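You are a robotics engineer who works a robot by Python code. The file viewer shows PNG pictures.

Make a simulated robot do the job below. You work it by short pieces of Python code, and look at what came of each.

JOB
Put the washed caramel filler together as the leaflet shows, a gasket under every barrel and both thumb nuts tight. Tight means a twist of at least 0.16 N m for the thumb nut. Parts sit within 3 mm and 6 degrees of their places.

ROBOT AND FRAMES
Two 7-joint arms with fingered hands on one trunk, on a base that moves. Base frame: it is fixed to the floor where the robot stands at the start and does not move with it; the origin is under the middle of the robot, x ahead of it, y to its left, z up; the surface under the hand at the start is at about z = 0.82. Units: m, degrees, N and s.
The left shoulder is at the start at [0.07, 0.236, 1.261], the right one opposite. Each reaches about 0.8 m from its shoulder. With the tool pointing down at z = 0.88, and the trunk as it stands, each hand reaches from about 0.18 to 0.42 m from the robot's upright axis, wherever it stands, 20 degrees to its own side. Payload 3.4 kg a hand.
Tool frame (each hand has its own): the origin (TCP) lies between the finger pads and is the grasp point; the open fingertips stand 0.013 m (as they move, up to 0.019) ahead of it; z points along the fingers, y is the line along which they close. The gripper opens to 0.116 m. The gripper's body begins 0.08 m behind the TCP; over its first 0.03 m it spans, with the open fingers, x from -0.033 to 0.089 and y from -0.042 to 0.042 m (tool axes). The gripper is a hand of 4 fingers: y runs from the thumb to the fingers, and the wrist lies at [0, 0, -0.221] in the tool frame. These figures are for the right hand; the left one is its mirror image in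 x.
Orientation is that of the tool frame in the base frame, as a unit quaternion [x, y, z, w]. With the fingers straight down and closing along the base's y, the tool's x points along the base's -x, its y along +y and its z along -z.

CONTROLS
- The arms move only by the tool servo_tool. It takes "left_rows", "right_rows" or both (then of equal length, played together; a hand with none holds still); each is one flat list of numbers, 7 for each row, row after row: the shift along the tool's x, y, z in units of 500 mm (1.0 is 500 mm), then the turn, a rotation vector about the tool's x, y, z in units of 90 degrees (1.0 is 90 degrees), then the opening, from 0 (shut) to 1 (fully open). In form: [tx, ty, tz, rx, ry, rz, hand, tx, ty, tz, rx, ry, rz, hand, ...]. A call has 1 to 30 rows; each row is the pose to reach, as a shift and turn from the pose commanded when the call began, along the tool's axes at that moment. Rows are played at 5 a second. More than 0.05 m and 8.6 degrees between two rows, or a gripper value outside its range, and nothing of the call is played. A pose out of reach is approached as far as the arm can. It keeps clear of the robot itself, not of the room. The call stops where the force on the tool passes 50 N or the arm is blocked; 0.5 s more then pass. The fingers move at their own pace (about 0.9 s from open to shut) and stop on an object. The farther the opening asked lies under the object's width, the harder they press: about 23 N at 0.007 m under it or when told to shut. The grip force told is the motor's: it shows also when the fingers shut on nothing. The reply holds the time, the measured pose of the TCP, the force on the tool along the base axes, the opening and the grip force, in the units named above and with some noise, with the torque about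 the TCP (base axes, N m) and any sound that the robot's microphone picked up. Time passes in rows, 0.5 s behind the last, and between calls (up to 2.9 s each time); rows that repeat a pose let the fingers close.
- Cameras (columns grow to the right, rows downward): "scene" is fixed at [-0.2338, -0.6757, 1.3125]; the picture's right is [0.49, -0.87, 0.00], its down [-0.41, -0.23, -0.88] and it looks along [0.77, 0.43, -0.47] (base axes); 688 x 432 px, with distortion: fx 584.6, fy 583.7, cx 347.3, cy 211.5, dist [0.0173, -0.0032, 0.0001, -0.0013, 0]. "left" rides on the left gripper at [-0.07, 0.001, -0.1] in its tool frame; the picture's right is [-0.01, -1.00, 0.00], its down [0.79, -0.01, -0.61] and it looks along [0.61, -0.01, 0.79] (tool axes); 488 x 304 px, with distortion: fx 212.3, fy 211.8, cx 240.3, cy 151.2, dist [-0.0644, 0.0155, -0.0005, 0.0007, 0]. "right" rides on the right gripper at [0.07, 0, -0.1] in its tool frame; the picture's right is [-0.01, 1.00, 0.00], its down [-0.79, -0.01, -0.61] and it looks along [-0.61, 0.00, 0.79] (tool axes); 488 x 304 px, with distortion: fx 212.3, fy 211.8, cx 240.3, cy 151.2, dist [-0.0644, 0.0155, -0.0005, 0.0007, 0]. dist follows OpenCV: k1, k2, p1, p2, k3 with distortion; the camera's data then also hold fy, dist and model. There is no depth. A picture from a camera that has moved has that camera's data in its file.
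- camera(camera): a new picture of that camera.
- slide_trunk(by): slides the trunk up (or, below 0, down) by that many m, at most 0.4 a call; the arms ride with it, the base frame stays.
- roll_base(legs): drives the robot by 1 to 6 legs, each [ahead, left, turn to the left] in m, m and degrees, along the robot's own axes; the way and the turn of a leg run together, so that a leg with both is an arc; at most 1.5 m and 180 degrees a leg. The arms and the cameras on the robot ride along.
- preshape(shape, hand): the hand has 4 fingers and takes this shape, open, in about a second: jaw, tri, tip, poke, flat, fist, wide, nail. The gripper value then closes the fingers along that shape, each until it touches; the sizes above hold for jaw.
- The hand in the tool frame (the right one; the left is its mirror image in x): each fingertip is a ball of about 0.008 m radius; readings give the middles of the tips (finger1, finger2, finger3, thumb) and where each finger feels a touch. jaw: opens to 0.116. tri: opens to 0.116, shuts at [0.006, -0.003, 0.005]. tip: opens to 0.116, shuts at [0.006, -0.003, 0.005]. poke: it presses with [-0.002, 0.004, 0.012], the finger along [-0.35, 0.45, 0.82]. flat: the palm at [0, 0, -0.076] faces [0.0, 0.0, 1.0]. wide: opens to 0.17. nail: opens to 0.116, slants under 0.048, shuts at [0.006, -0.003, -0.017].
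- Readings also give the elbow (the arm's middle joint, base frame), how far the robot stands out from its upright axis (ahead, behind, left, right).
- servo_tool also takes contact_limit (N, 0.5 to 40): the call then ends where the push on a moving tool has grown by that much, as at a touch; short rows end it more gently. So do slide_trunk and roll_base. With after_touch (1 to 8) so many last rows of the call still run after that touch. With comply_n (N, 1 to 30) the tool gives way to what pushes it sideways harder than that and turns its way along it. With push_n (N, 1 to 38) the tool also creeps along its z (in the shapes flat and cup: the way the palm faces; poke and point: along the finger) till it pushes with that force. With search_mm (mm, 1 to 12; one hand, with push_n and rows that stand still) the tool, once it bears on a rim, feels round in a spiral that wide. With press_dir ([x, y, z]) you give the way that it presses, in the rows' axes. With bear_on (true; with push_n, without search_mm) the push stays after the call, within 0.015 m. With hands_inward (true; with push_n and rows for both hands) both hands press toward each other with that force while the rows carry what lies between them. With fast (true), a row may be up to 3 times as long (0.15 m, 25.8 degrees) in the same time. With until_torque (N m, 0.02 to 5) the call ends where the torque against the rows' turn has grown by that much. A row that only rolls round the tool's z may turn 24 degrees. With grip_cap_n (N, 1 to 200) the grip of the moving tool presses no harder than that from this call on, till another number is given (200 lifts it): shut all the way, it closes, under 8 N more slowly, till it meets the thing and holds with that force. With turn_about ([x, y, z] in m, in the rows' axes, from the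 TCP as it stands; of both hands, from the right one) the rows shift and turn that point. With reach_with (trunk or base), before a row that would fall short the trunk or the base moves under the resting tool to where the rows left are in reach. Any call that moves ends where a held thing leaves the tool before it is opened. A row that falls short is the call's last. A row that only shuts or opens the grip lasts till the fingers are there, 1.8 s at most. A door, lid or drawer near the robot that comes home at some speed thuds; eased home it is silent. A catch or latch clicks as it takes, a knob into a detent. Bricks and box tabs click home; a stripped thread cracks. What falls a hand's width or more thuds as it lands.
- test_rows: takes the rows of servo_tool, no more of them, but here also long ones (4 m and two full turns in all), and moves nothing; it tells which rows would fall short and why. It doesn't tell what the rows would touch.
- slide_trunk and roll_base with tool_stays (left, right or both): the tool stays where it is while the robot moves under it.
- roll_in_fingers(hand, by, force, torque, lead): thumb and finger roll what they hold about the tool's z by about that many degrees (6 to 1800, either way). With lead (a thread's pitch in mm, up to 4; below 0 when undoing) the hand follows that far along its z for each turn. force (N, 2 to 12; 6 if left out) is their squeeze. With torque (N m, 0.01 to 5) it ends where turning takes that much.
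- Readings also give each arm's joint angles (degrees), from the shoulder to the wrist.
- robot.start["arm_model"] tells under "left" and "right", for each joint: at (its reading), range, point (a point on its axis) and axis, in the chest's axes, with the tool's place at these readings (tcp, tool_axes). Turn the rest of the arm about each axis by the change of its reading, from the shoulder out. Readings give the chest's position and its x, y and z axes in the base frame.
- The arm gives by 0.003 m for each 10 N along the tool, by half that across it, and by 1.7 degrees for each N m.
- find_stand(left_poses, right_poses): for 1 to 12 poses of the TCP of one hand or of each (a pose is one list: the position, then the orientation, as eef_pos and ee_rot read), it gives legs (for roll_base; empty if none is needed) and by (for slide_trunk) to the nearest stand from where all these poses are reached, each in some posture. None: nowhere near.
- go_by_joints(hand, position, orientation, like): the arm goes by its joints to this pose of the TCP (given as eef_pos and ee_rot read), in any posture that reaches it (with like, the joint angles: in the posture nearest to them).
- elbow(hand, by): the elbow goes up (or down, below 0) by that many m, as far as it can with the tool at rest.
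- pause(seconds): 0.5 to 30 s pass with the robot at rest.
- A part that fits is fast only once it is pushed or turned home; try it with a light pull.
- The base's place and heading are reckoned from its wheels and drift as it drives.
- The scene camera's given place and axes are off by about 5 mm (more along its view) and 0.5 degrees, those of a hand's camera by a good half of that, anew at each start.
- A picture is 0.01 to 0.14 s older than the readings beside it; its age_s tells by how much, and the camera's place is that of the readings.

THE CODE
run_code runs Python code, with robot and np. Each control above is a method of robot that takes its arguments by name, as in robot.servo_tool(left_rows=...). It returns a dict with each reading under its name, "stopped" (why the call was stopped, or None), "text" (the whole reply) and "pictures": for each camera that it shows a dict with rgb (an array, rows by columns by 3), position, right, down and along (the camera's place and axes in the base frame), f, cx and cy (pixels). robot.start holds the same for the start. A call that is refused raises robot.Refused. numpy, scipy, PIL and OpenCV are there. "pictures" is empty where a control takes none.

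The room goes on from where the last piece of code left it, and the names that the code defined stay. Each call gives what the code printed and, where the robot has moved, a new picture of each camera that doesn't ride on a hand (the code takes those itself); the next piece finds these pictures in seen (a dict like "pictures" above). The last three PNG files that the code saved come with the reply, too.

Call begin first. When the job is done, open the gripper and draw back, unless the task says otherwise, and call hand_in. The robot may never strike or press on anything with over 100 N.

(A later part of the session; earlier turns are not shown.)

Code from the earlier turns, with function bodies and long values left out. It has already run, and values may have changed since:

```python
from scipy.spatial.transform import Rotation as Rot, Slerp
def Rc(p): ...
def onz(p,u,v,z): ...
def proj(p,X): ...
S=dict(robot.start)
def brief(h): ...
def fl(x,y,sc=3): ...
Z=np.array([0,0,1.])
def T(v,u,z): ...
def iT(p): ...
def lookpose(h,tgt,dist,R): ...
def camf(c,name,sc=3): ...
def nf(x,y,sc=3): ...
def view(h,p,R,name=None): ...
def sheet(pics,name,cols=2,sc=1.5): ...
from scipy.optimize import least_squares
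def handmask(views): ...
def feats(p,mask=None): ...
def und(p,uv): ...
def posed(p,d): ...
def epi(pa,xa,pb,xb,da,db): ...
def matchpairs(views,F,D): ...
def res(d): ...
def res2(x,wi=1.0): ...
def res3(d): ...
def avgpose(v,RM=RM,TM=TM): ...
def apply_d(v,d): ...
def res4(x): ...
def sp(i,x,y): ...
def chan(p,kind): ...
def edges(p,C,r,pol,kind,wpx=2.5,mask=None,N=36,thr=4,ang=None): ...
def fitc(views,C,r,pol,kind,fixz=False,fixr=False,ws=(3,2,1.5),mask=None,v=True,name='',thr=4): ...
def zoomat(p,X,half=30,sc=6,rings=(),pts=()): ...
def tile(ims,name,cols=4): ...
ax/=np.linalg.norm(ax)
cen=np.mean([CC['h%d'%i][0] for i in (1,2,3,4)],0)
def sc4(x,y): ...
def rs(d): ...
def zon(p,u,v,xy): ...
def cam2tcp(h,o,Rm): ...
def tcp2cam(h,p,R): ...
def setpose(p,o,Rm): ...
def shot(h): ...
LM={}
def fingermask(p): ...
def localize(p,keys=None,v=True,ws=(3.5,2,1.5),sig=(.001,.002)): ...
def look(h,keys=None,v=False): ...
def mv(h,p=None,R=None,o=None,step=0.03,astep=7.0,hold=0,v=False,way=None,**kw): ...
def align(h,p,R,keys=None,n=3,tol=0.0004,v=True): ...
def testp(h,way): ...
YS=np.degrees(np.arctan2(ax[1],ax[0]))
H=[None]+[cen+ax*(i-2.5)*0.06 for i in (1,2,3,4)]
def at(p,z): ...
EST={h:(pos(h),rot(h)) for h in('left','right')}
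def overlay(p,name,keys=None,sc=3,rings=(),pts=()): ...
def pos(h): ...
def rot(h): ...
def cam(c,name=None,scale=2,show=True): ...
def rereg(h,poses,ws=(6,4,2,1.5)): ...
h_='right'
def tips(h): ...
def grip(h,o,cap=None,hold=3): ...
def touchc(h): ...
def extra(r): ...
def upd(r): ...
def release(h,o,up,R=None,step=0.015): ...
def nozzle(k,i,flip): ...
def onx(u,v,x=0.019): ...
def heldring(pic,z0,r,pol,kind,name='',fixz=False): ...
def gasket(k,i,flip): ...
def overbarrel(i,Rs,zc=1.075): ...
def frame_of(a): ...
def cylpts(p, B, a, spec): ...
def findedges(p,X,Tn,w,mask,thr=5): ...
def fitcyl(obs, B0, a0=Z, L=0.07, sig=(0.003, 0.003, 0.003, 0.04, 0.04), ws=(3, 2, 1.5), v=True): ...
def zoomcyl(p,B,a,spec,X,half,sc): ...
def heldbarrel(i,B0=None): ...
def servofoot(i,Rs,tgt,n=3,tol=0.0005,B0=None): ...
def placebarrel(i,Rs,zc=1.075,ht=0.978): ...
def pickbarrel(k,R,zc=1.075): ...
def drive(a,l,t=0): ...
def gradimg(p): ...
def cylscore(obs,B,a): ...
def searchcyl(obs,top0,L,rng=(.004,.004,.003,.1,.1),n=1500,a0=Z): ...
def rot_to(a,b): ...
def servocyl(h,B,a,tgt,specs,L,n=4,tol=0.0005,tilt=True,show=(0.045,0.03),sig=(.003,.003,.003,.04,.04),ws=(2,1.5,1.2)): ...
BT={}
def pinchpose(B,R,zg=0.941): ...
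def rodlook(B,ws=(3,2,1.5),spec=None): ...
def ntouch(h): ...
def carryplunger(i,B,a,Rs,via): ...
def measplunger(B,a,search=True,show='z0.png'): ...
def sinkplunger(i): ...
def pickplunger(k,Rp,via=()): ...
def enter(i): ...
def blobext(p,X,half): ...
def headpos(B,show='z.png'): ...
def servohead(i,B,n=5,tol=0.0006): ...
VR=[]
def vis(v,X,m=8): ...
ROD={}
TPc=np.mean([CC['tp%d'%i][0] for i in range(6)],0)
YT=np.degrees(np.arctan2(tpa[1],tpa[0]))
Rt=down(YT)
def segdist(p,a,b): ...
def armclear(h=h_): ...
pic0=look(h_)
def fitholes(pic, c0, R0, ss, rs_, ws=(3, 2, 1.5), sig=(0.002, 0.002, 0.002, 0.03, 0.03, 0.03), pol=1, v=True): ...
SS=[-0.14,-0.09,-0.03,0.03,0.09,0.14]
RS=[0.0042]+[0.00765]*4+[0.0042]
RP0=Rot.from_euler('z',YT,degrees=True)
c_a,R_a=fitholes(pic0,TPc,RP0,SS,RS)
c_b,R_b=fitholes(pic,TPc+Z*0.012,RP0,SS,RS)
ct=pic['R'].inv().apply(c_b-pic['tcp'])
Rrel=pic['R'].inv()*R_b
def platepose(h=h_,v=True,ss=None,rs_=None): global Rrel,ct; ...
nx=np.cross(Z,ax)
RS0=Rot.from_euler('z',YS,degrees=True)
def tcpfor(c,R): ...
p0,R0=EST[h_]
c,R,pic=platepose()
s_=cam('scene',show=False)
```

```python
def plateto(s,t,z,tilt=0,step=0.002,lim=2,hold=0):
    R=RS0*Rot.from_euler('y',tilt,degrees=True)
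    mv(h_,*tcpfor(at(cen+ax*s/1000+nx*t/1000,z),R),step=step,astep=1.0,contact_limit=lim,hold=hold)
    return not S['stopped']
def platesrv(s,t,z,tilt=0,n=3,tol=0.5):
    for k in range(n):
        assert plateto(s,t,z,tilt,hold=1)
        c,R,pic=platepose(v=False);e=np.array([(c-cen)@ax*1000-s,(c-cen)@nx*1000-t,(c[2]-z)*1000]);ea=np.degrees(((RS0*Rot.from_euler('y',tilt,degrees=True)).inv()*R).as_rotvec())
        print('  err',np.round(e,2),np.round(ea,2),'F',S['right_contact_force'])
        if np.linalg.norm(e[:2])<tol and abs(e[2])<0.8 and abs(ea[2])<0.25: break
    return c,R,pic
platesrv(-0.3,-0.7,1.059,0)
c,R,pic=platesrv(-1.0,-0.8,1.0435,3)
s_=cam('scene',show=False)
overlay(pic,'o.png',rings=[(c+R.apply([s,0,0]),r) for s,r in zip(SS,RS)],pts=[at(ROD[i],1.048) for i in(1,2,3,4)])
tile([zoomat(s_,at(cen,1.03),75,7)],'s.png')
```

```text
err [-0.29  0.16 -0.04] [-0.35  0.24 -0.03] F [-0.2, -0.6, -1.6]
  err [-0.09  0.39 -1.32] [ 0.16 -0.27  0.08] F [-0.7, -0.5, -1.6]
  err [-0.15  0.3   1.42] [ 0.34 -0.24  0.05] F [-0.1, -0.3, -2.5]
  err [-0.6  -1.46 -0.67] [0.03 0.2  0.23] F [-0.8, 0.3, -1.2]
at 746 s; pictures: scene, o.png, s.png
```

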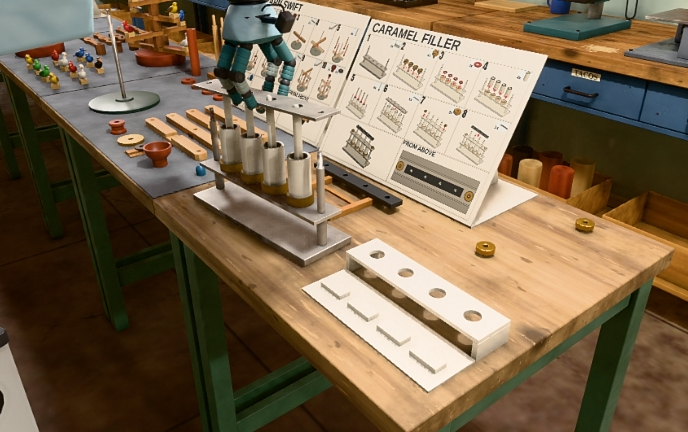

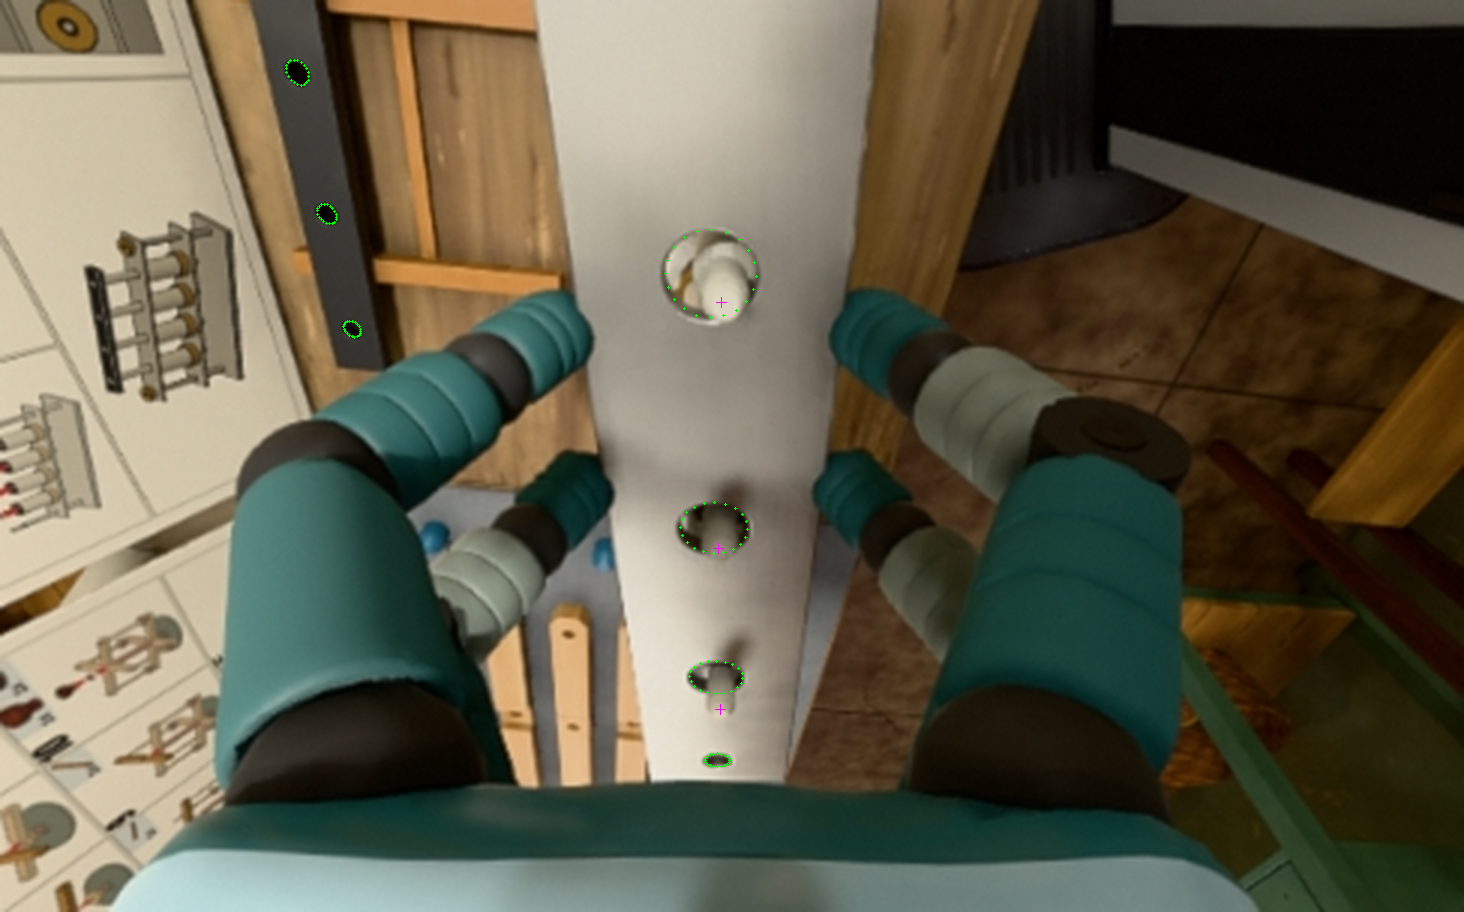

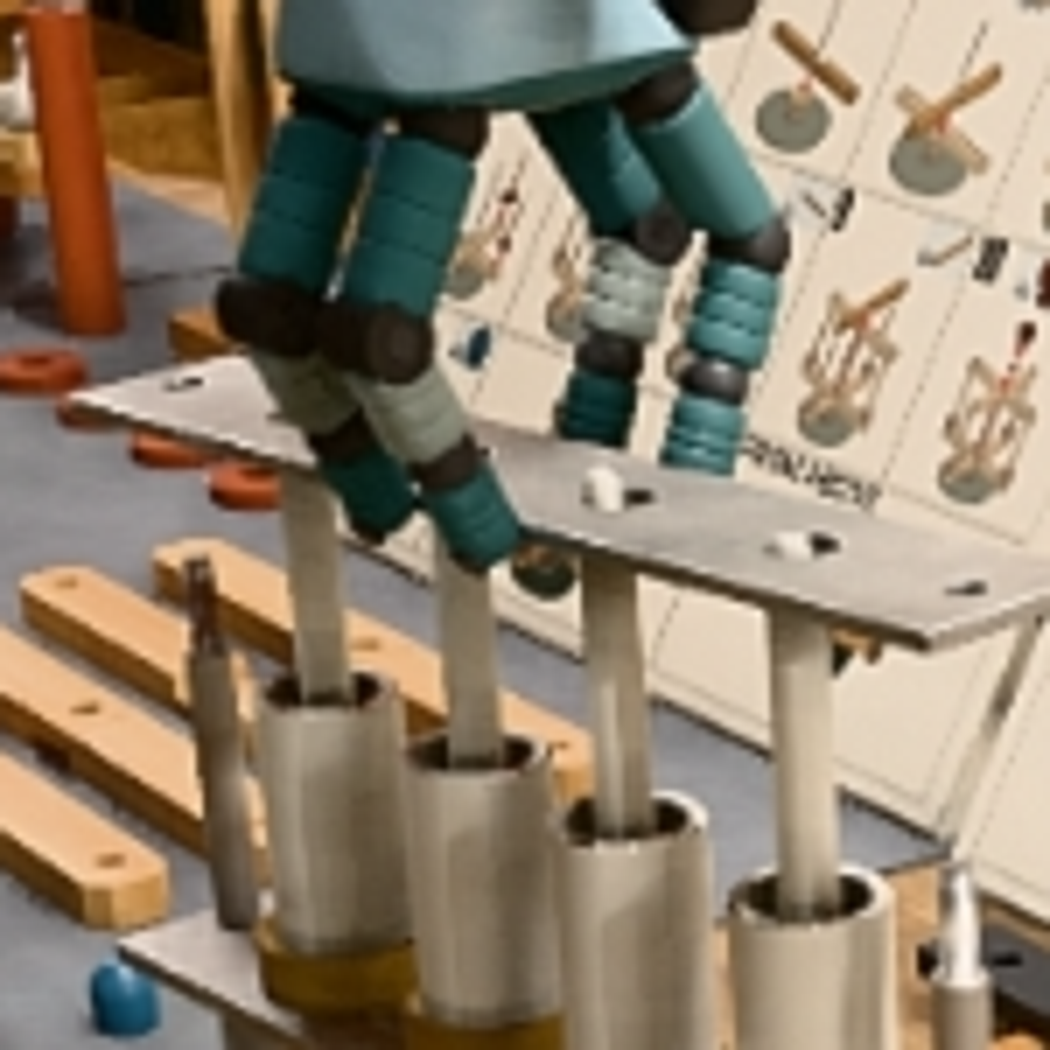

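```python
def platesrv(s,t,z,tilt=0,n=4,tol=0.6):
    Rw=RS0*Rot.from_euler('y',tilt,degrees=True);cw=at(cen+ax*s/1000+nx*t/1000,z)
    for k in range(n+1):
        c,R,pic=platepose(v=False);e=np.array([(c-cen)@ax*1000-s,(c-cen)@nx*1000-t,(c[2]-z)*1000]);ea=np.degrees((Rw.inv()*R).as_rotvec())
        print('  err',np.round(e,2),np.round(ea,2),'F',S['right_contact_force'])
        if (np.linalg.norm(e[:2])<tol and abs(e[2])<1.0 and abs(ea[2])<0.25) or k==n: break
        g=0.7 if np.linalg.norm(e)<2.5 else 1.0
        mv(h_,*tcpfor(c+(cw-c)*g,R*Rot.from_rotvec((R.inv()*Rw).as_rotvec()*(0.7 if np.linalg.norm(ea)<1 else 1))),step=0.002,astep=1,contact_limit=2,hold=1);assert not S['stopped']
    return c,R,pic
c,R,pic=platesrv(-1.0,-0.7,1.043,3)
ok=plateto(-1.0,-0.7,1.0355,3,step=0.001)
c,R,pic=platepose()
if ok:
    ok=plateto(0.9,-0.7,1.0355,3,step=0.001) and plateto(0.9,-0.7,1.0323,3,step=0.001);c,R,pic=platepose()
if ok:
    ok=plateto(-0.4,-0.7,1.0323,3,step=0.001) and plateto(-0.4,-0.7,1.024,3,step=0.001);c,R,pic=platepose()
print(ok);brief(h_)
s_=cam('scene',show=False)
overlay(pic,'o.png',rings=[(c+R.apply([s,0,0]),r) for s,r in zip(SS,RS)])
tile([zoomat(s_,at(cen,1.01),75,7)],'s.png')
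```

```text
err [-0.53 -1.61 -0.36] [-0.    0.14  0.24] F [-0.8, 0.3, -1.2]
  err [ 0.22 -0.3  -0.31] [0.07 0.15 0.09] F [0.5, 0.0, -1.4]
  >> stopped in row 8 (right hand): the force on the tool changed by as much as was asked; the commanded pose now lies on the row's line, as far along as the tool got
  loc ['pb1', 'pb2', 'pb3'] d [-0.2  0.2  0.4 -0.2  0.3 -0.4] res 0.12
  holes n [ 0  0 28 28 34 36] res 0.39
  in tool [0.81 0.56 0.45] off centre (s,t,z) [   0.04   -0.45 1039.37] ang [0.02 3.42 0.16]
False
right t 749.1 p [ 0.4659 -0.1356  1.0394] yaw 73.8 z [-0.0008 -0.0456 -0.999 ] F [0.0, 0.3, -1.7] M [-0.05, -0.02, 0.03] w 0.0428 ff 17.5 stop stopped in row 8 (right hand): the force on the tool changed by as much as was asked; the commanded pose now lies on the row's line, as far along as the tool got
at 749 s; pictures: scene, o.png, s.png
```

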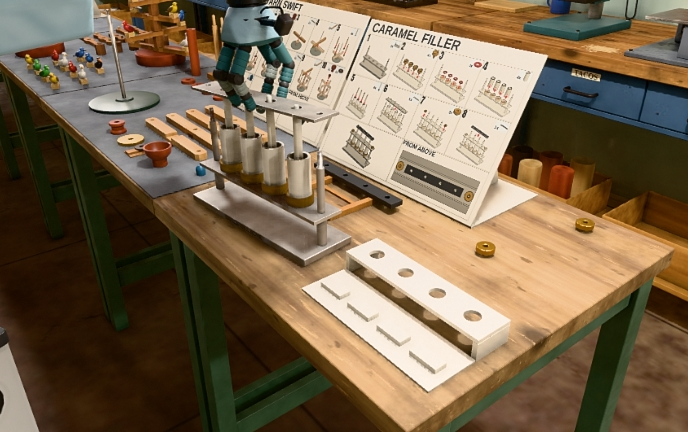

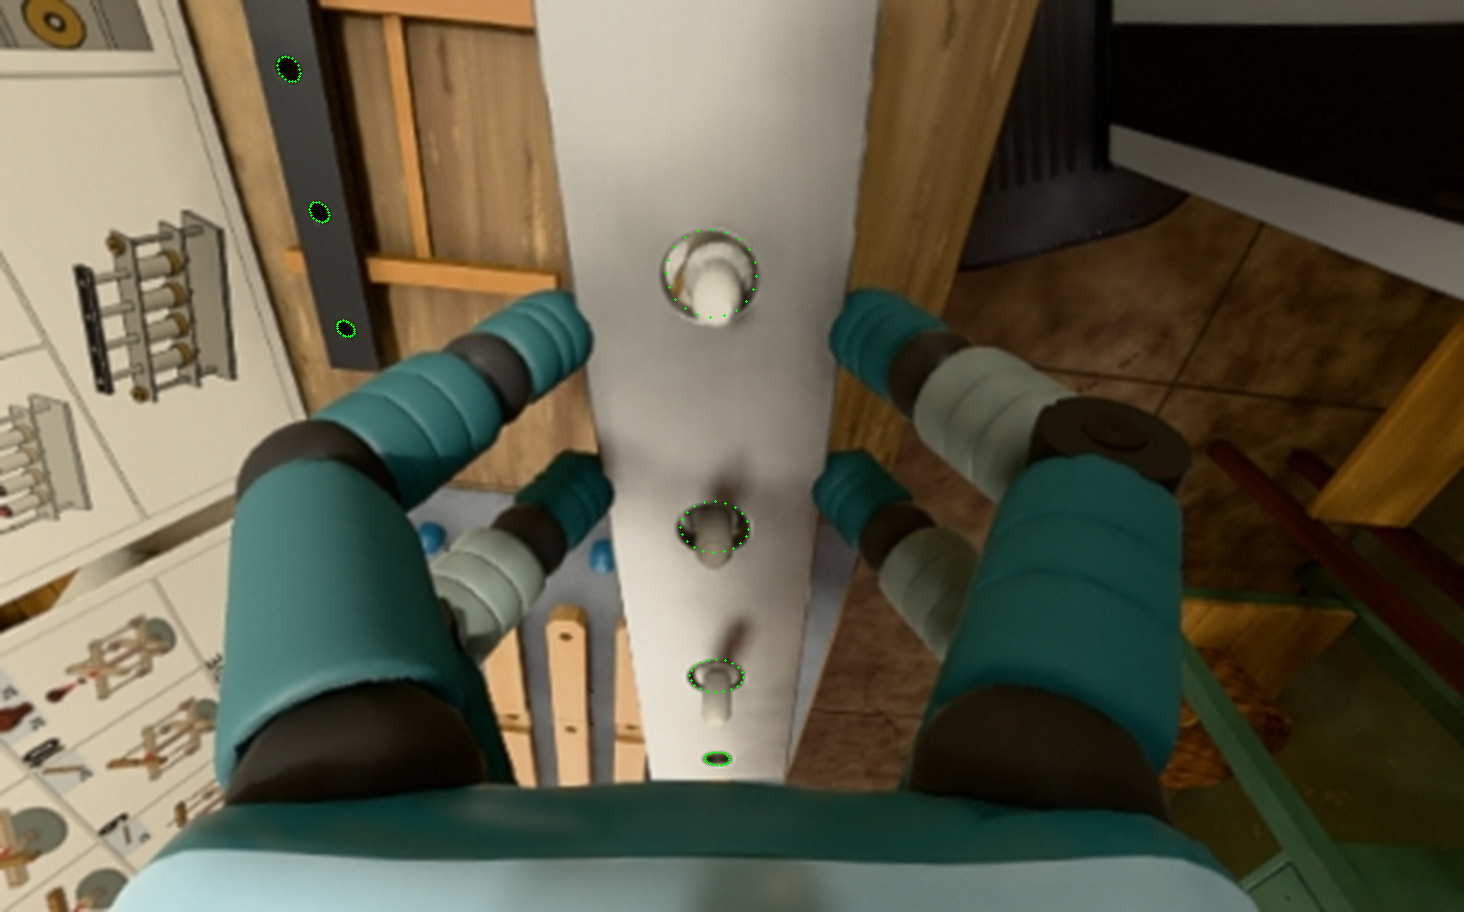

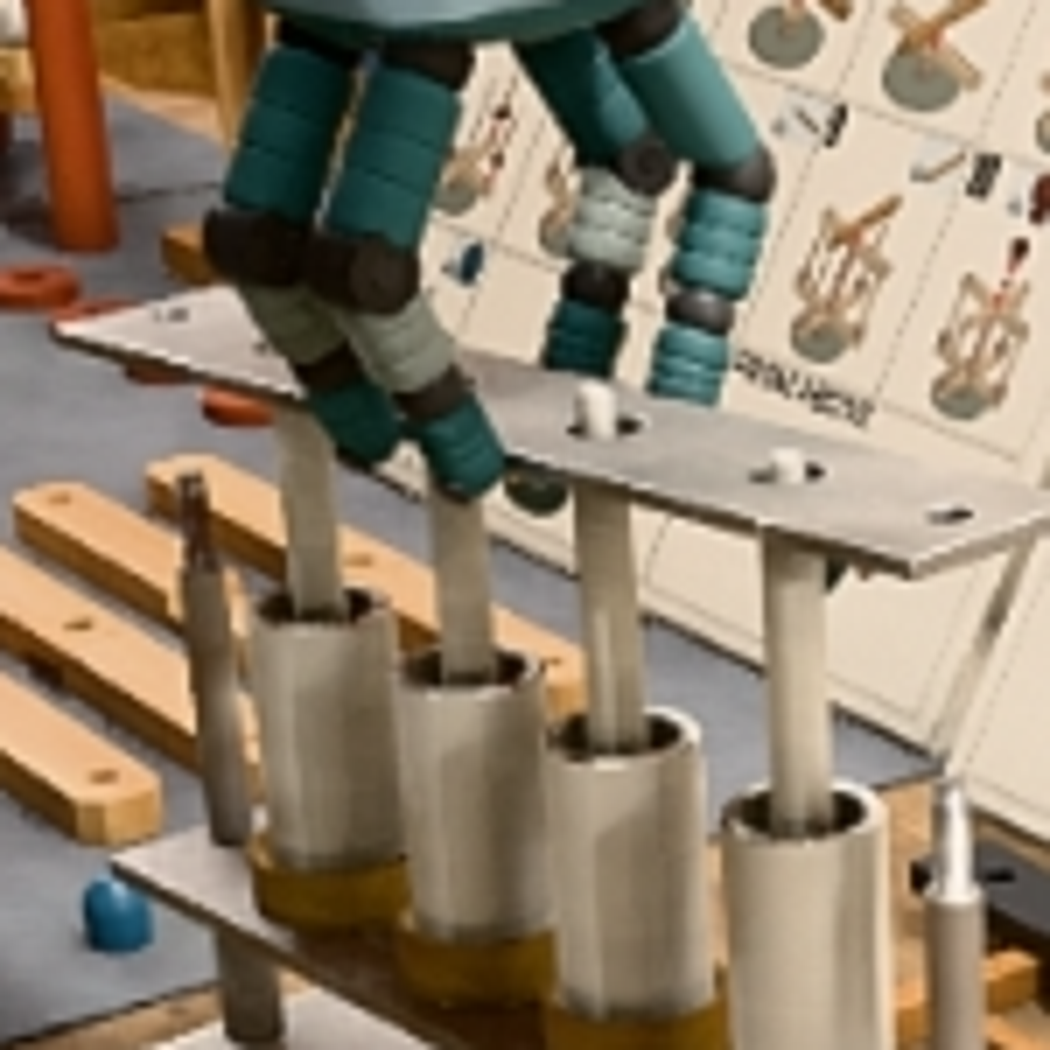

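```python
plateto(0,-0.5,1.0418,3,step=0.001)
c,R,pic=platesrv(-1.8,-0.7,1.0418,3,tol=0.5)
ok=plateto(-1.8,-0.7,1.0352,3,step=0.001)
c,R,pic=platepose();print(ok)
tile([zoomat(pic,c+R.apply([s,0,0]),25,9,rings=[(c+R.apply([s,0,0]),0.00765)]) for s in(-0.03,0.03,0.09)],'z.png',3)
```

```text
err [0.6  0.38 0.  ] [-0.25 -0.07 -0.35] F [0.4, 0.3, -1.5]
  err [ 0.06 -0.22 -0.03] [ 0.25 -0.36  0.16] F [0.1, 0.6, -1.6]
  >> stopped in row 6 (right hand): the force on the tool changed by as much as was asked; the commanded pose now lies on the row's line, as far along as the tool got
  loc ['pb1', 'pb2', 'pb3'] d [ 0.4  0.9  0.7 -1.3  1.1 -0.5] res 0.12
  holes n [ 0  0 32 27 33 36] res 0.40
  in tool [0.96 0.66 0.3 ] off centre (s,t,z) [  -1.39   -0.62 1039.34] ang [-0.05  3.23  0.24]
False
at 753 s; pictures: scene, z.png
```

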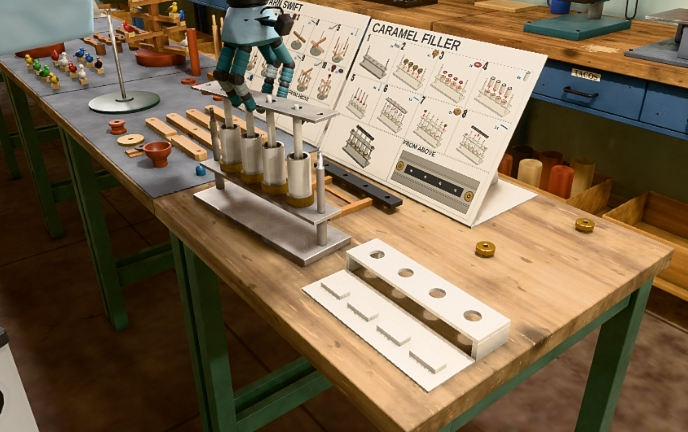

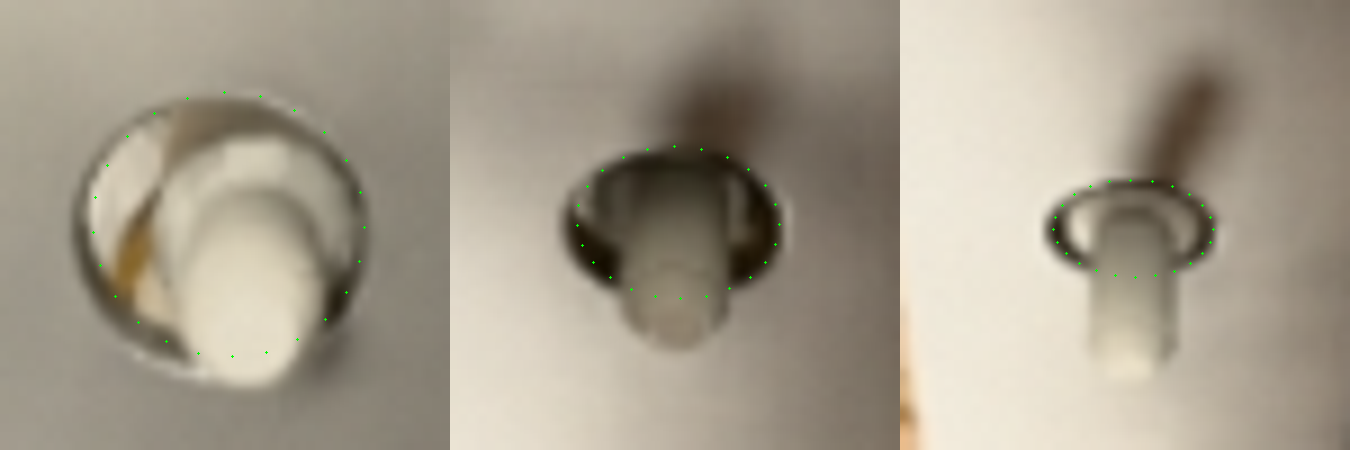

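```python
s_=cam('scene',show=False)
print(iT(onz(s_,*[100,100],1.0)))
def st(X): return np.round([(X-cen)@ax*1000,(X-cen)@nx*1000,X[2]*1000],1)
ims=[zoomat(s_,at(H[i],1.025),20,17,rings=[(c+R.apply([SS[i],0,0]),0.00765)],pts=[at(ROD[i],1.049),at(ROD[i],1.01)]) for i in(1,2,3,4)]
tile(ims,'s.png',2)
ims=[zoomat(pic,c+R.apply([SS[i],0,0]),25,9,rings=[(at(ROD[i],1.033),0.0064),(at(ROD[i],1.0495),0.0027,(255,0,0))]) for i in(2,3,4)]
tile(ims,'z.png',3)
ims=[]
for i in(1,2,3,4):
    vs=[v for v in VR if vis(v,at(BT[i],1.03))][:4]
    ims+=[zoomat(v,at(ROD[i],1.04),15,10,rings=[(at(ROD[i],1.033),0.0064),(at(ROD[i],1.0495),0.0027,(255,0,0))]) for v in vs]
tile(ims,'z0.png',4)
```

```text
[0.3286 0.3184 1.    ]
at 753 s; pictures: s.png, z.png, z0.png
```

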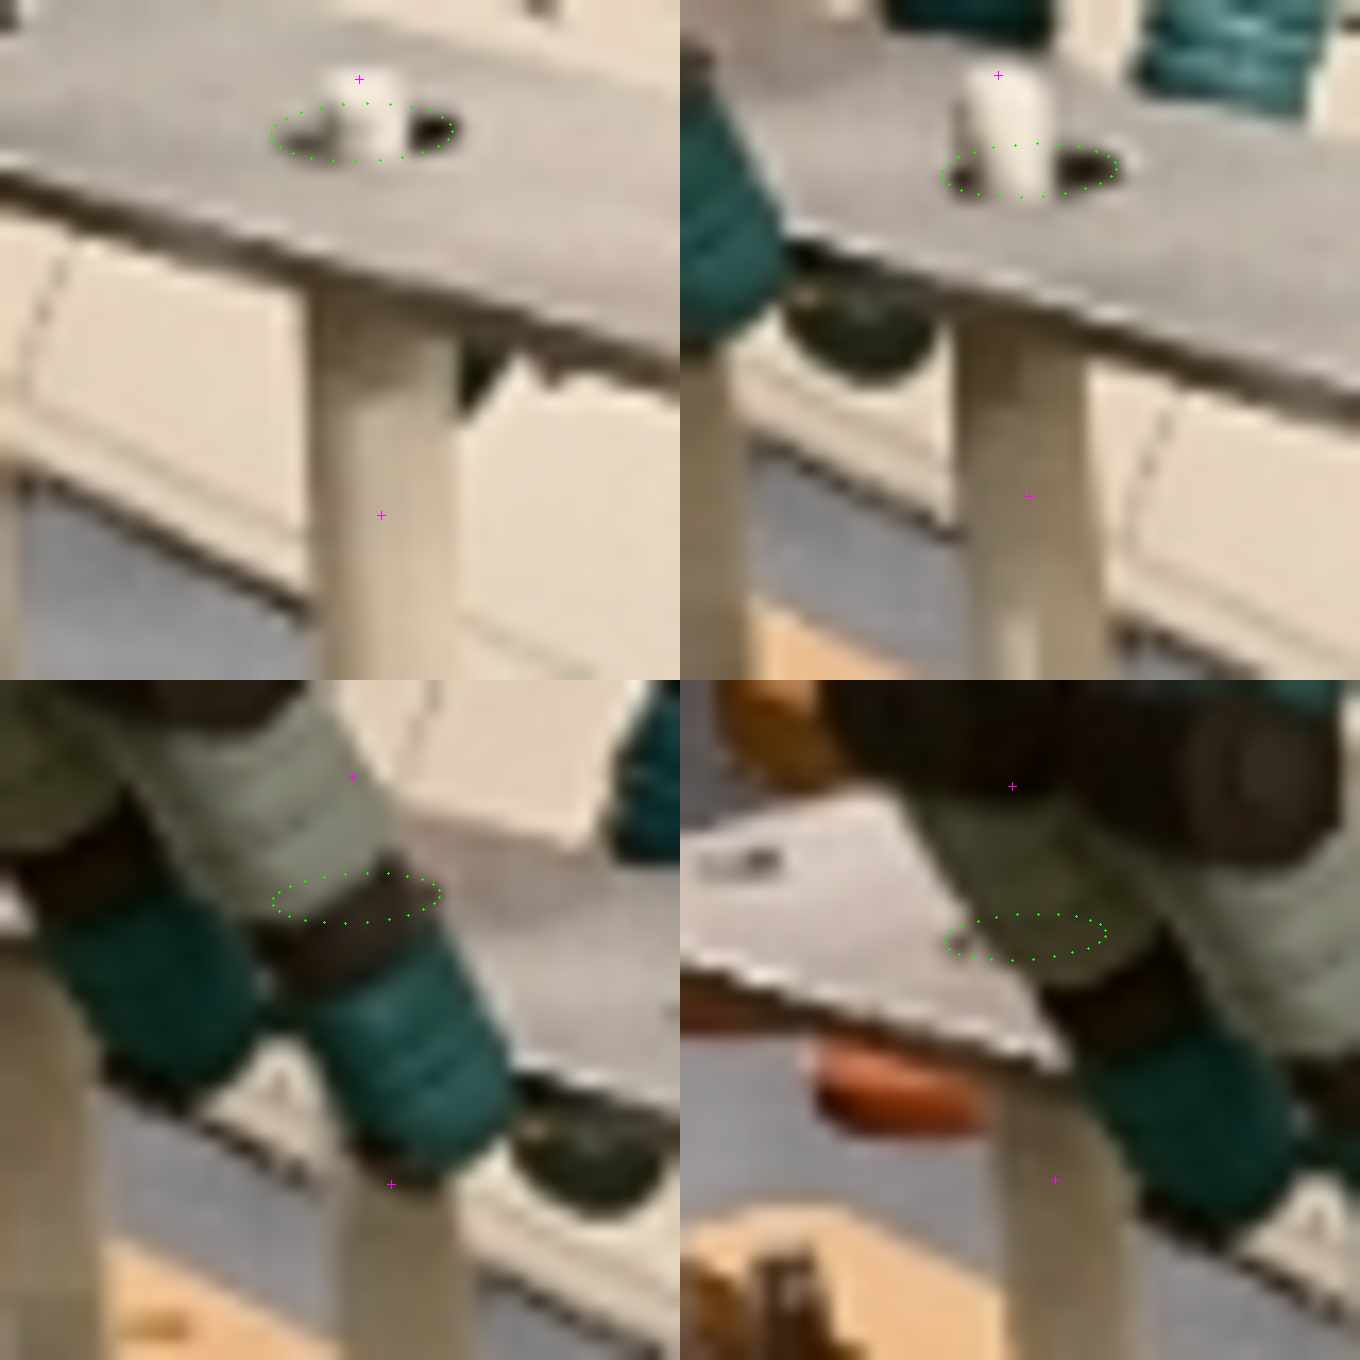

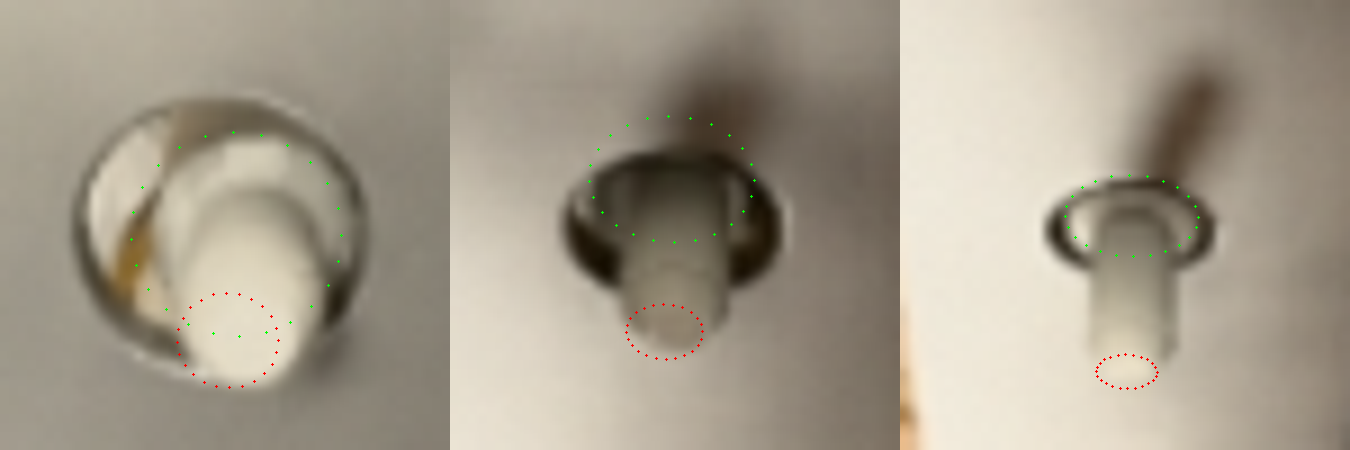

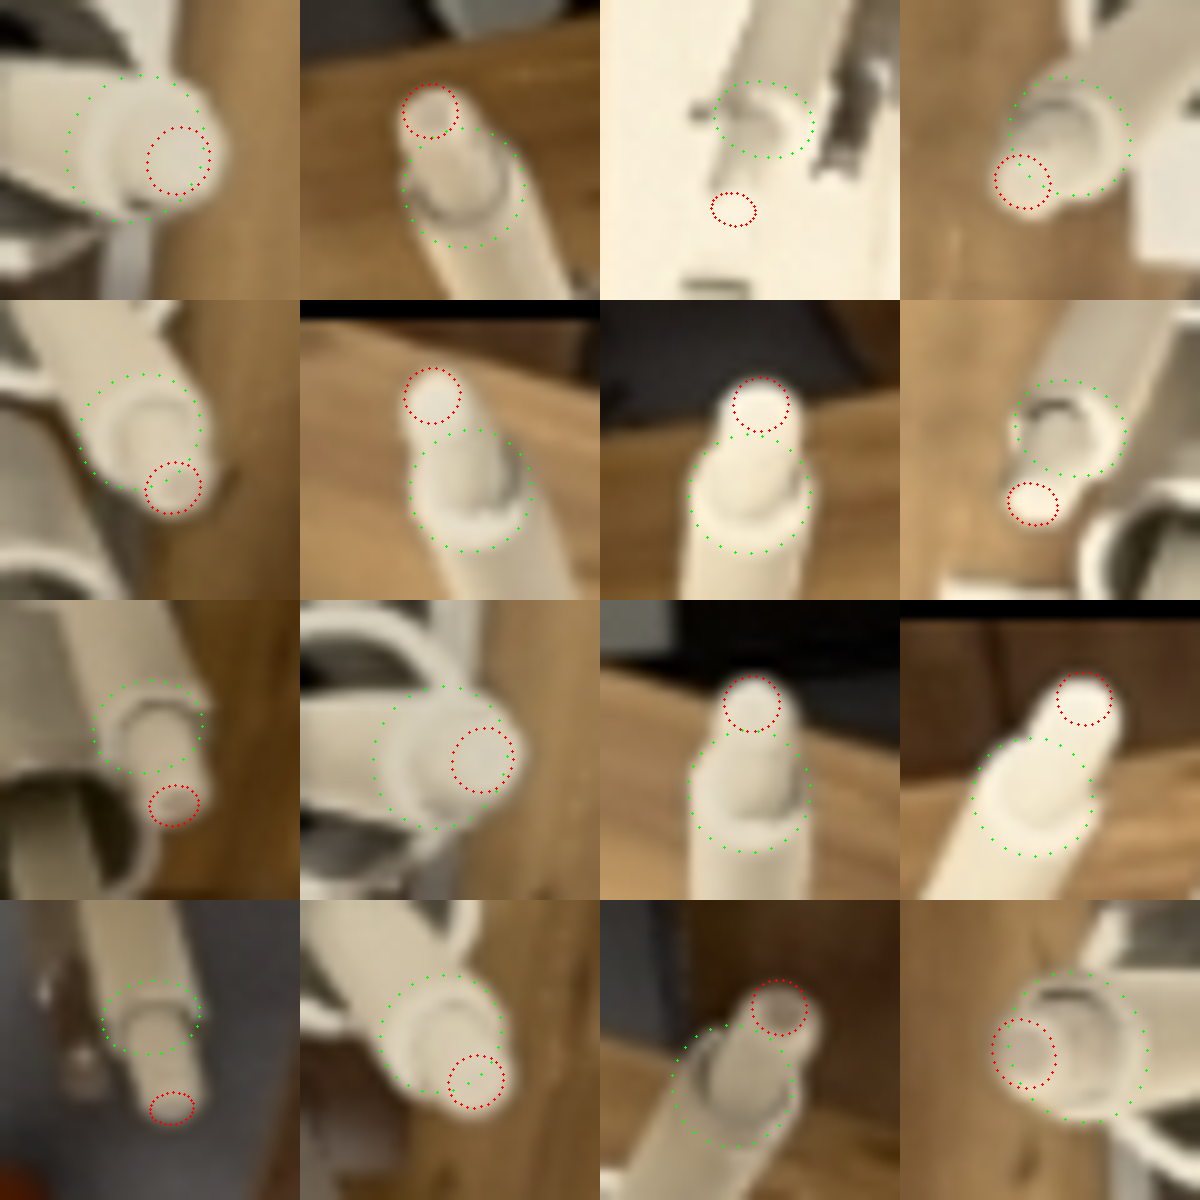

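```python
def holezoom(pic,c,R,name='z.png'):
    s_=cam('scene',show=False)
    tile([zoomat(pic,c+R.apply([s,0,0]),25,9) for s in(-0.03,0.03,0.09)]+[zoomat(s_,c+R.apply([s,0,0]),15,15) for s in(-0.09,-0.03,-0.14)],name,3)
plateto(-1.4,-0.6,1.0403,3,step=0.001)
plateto(1.5,0.4,1.0403,3,step=0.001,hold=1)
c,R,pic=platepose();holezoom(pic,c,R,'z0.png')
ok=plateto(1.5,0.4,1.0368,3,step=0.0007)
c,R,pic=platepose();print(ok);holezoom(pic,c,R)
```

```text
loc ['pb1', 'pb2', 'pb3'] d [-0.2  0.8 -0.1 -1.  -0.3 -0.8] res 0.11
  holes n [ 0  0 31 26 31 36] res 0.32
  in tool [0.41 0.84 0.31] off centre (s,t,z) [   2.12    0.57 1039.53] ang [-0.39  2.89 -0.39]
  loc ['pb1', 'pb2', 'pb3'] d [ 0.7  0.6  0.3 -1.1  1.   0.1] res 0.11
  holes n [ 0  0 33 26 35 36] res 0.31
  in tool [0.98 0.71 0.26] off centre (s,t,z) [   1.02   -0.29 1038.  ] ang [0.62 2.9  0.16]
True
at 756 s; pictures: scene, z0.png, z.png
```

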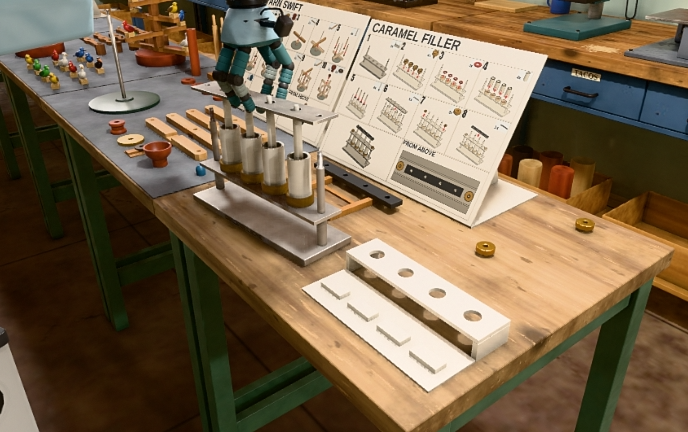

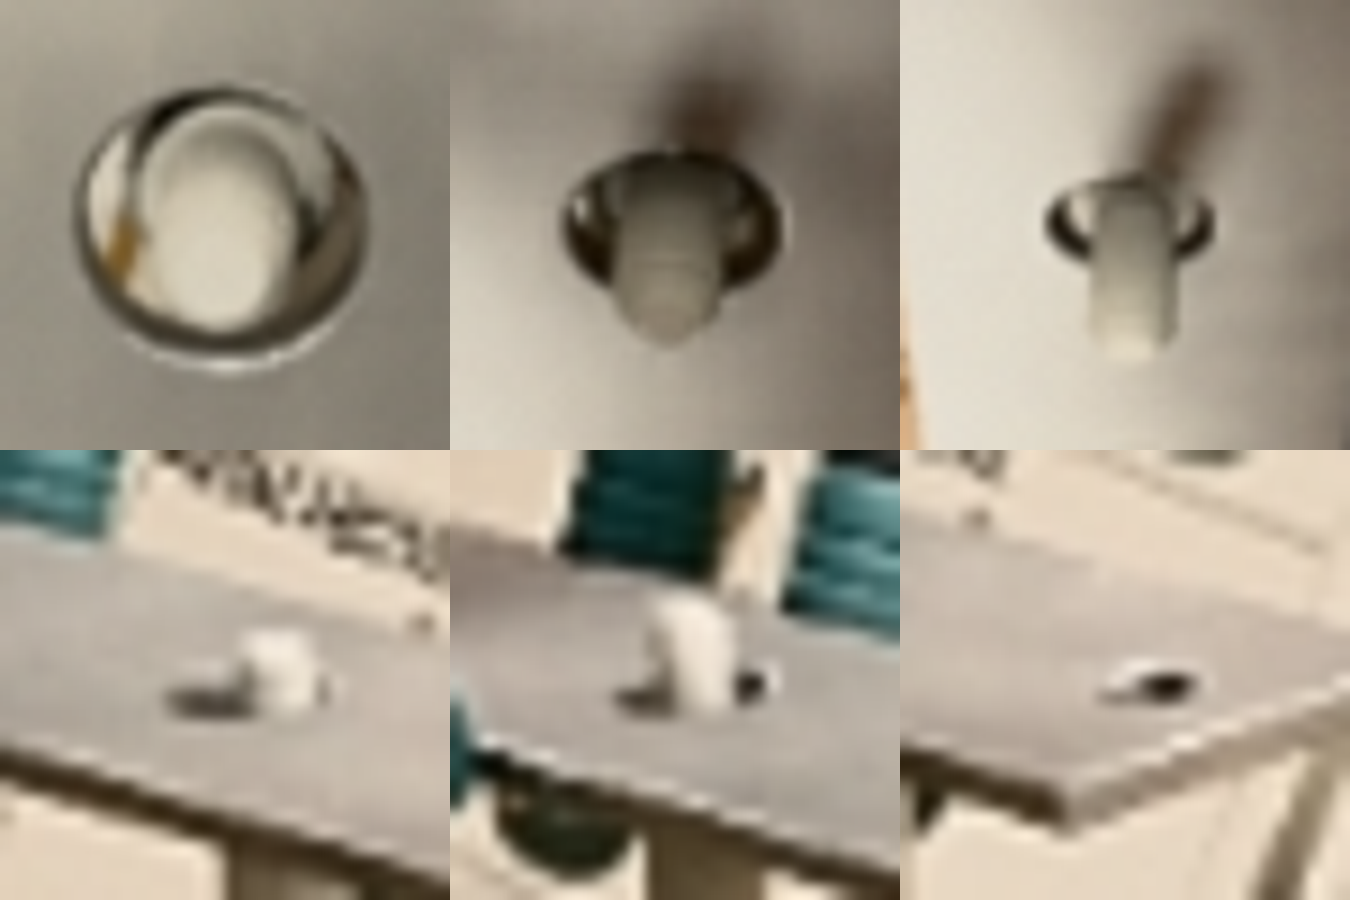

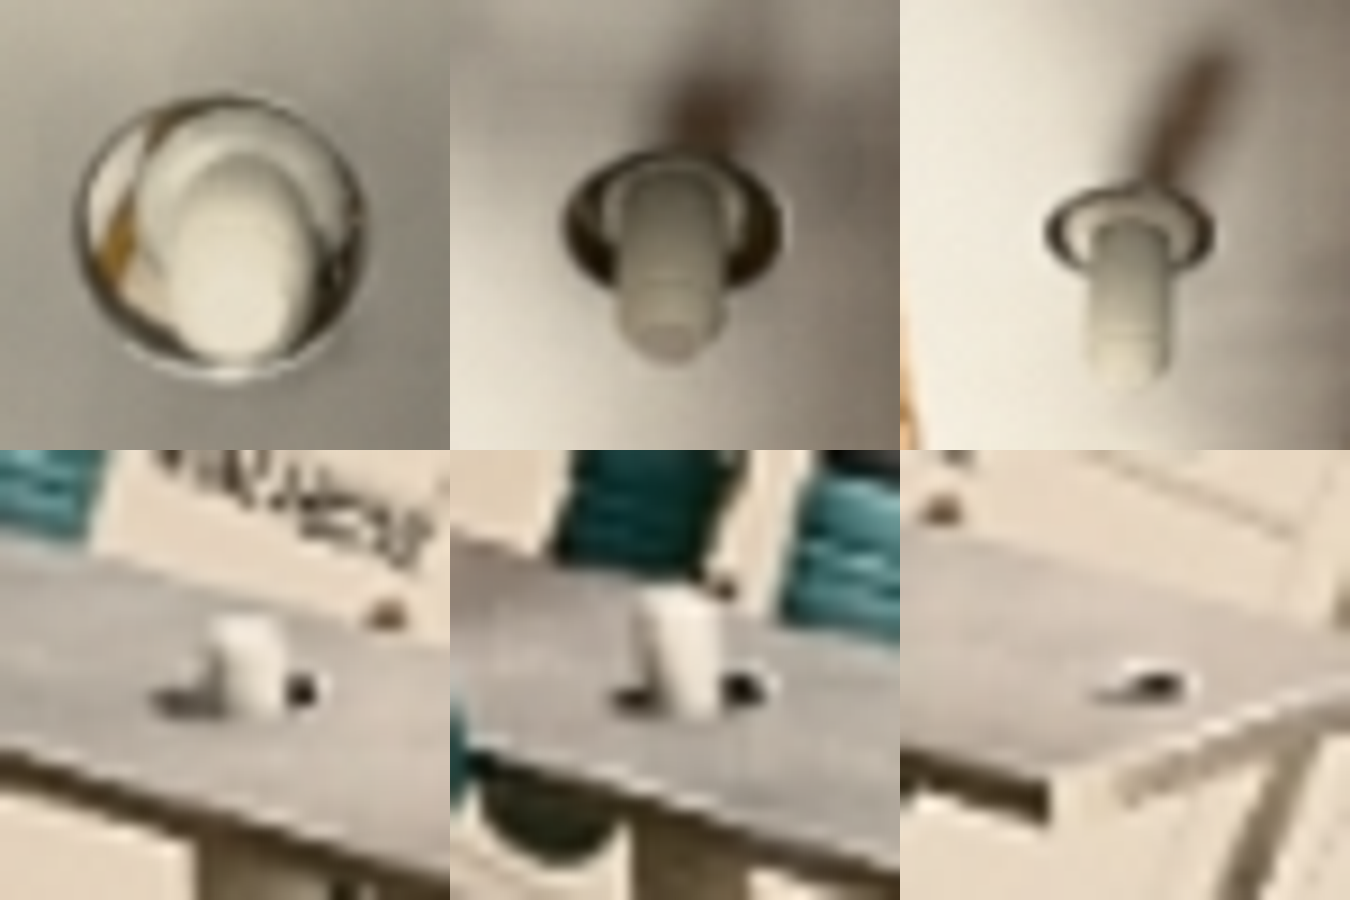

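```python
ok=plateto(1.0,0,1.0368,3,step=0.0007);print(ok)
ok=plateto(-0.9,-0.6,1.0368,3,step=0.001,hold=1)
c,R,pic=platepose();holezoom(pic,c,R,'z0.png')
ok=plateto(-0.9,-0.6,1.026,3,step=0.001)
c,R,pic=platepose();print(ok);holezoom(pic,c,R)
```

```text
True
  loc ['pb1', 'pb2', 'pb3'] d [ 0.4  0.4 -0.1 -0.7  0.4 -0.2] res 0.11
  holes n [ 0  0 28 26 30 36] res 0.30
  in tool [0.92 0.63 0.04] off centre (s,t,z) [  -0.8     0.3  1036.08] ang [-0.02  3.1  -0.23]
  loc ['pb1', 'pb2', 'pb3'] d [ 0.2  0.6 -0.2 -0.7  0.2 -0.5] res 0.11
  holes n [ 0  0 26 25 30 16] res 0.29
  in tool [0.9  0.48 0.26] off centre (s,t,z) [  -1.42   -1.02 1025.16] ang [0.18 2.93 0.8 ]
True
at 760 s; pictures: scene, z0.png, z.png
```

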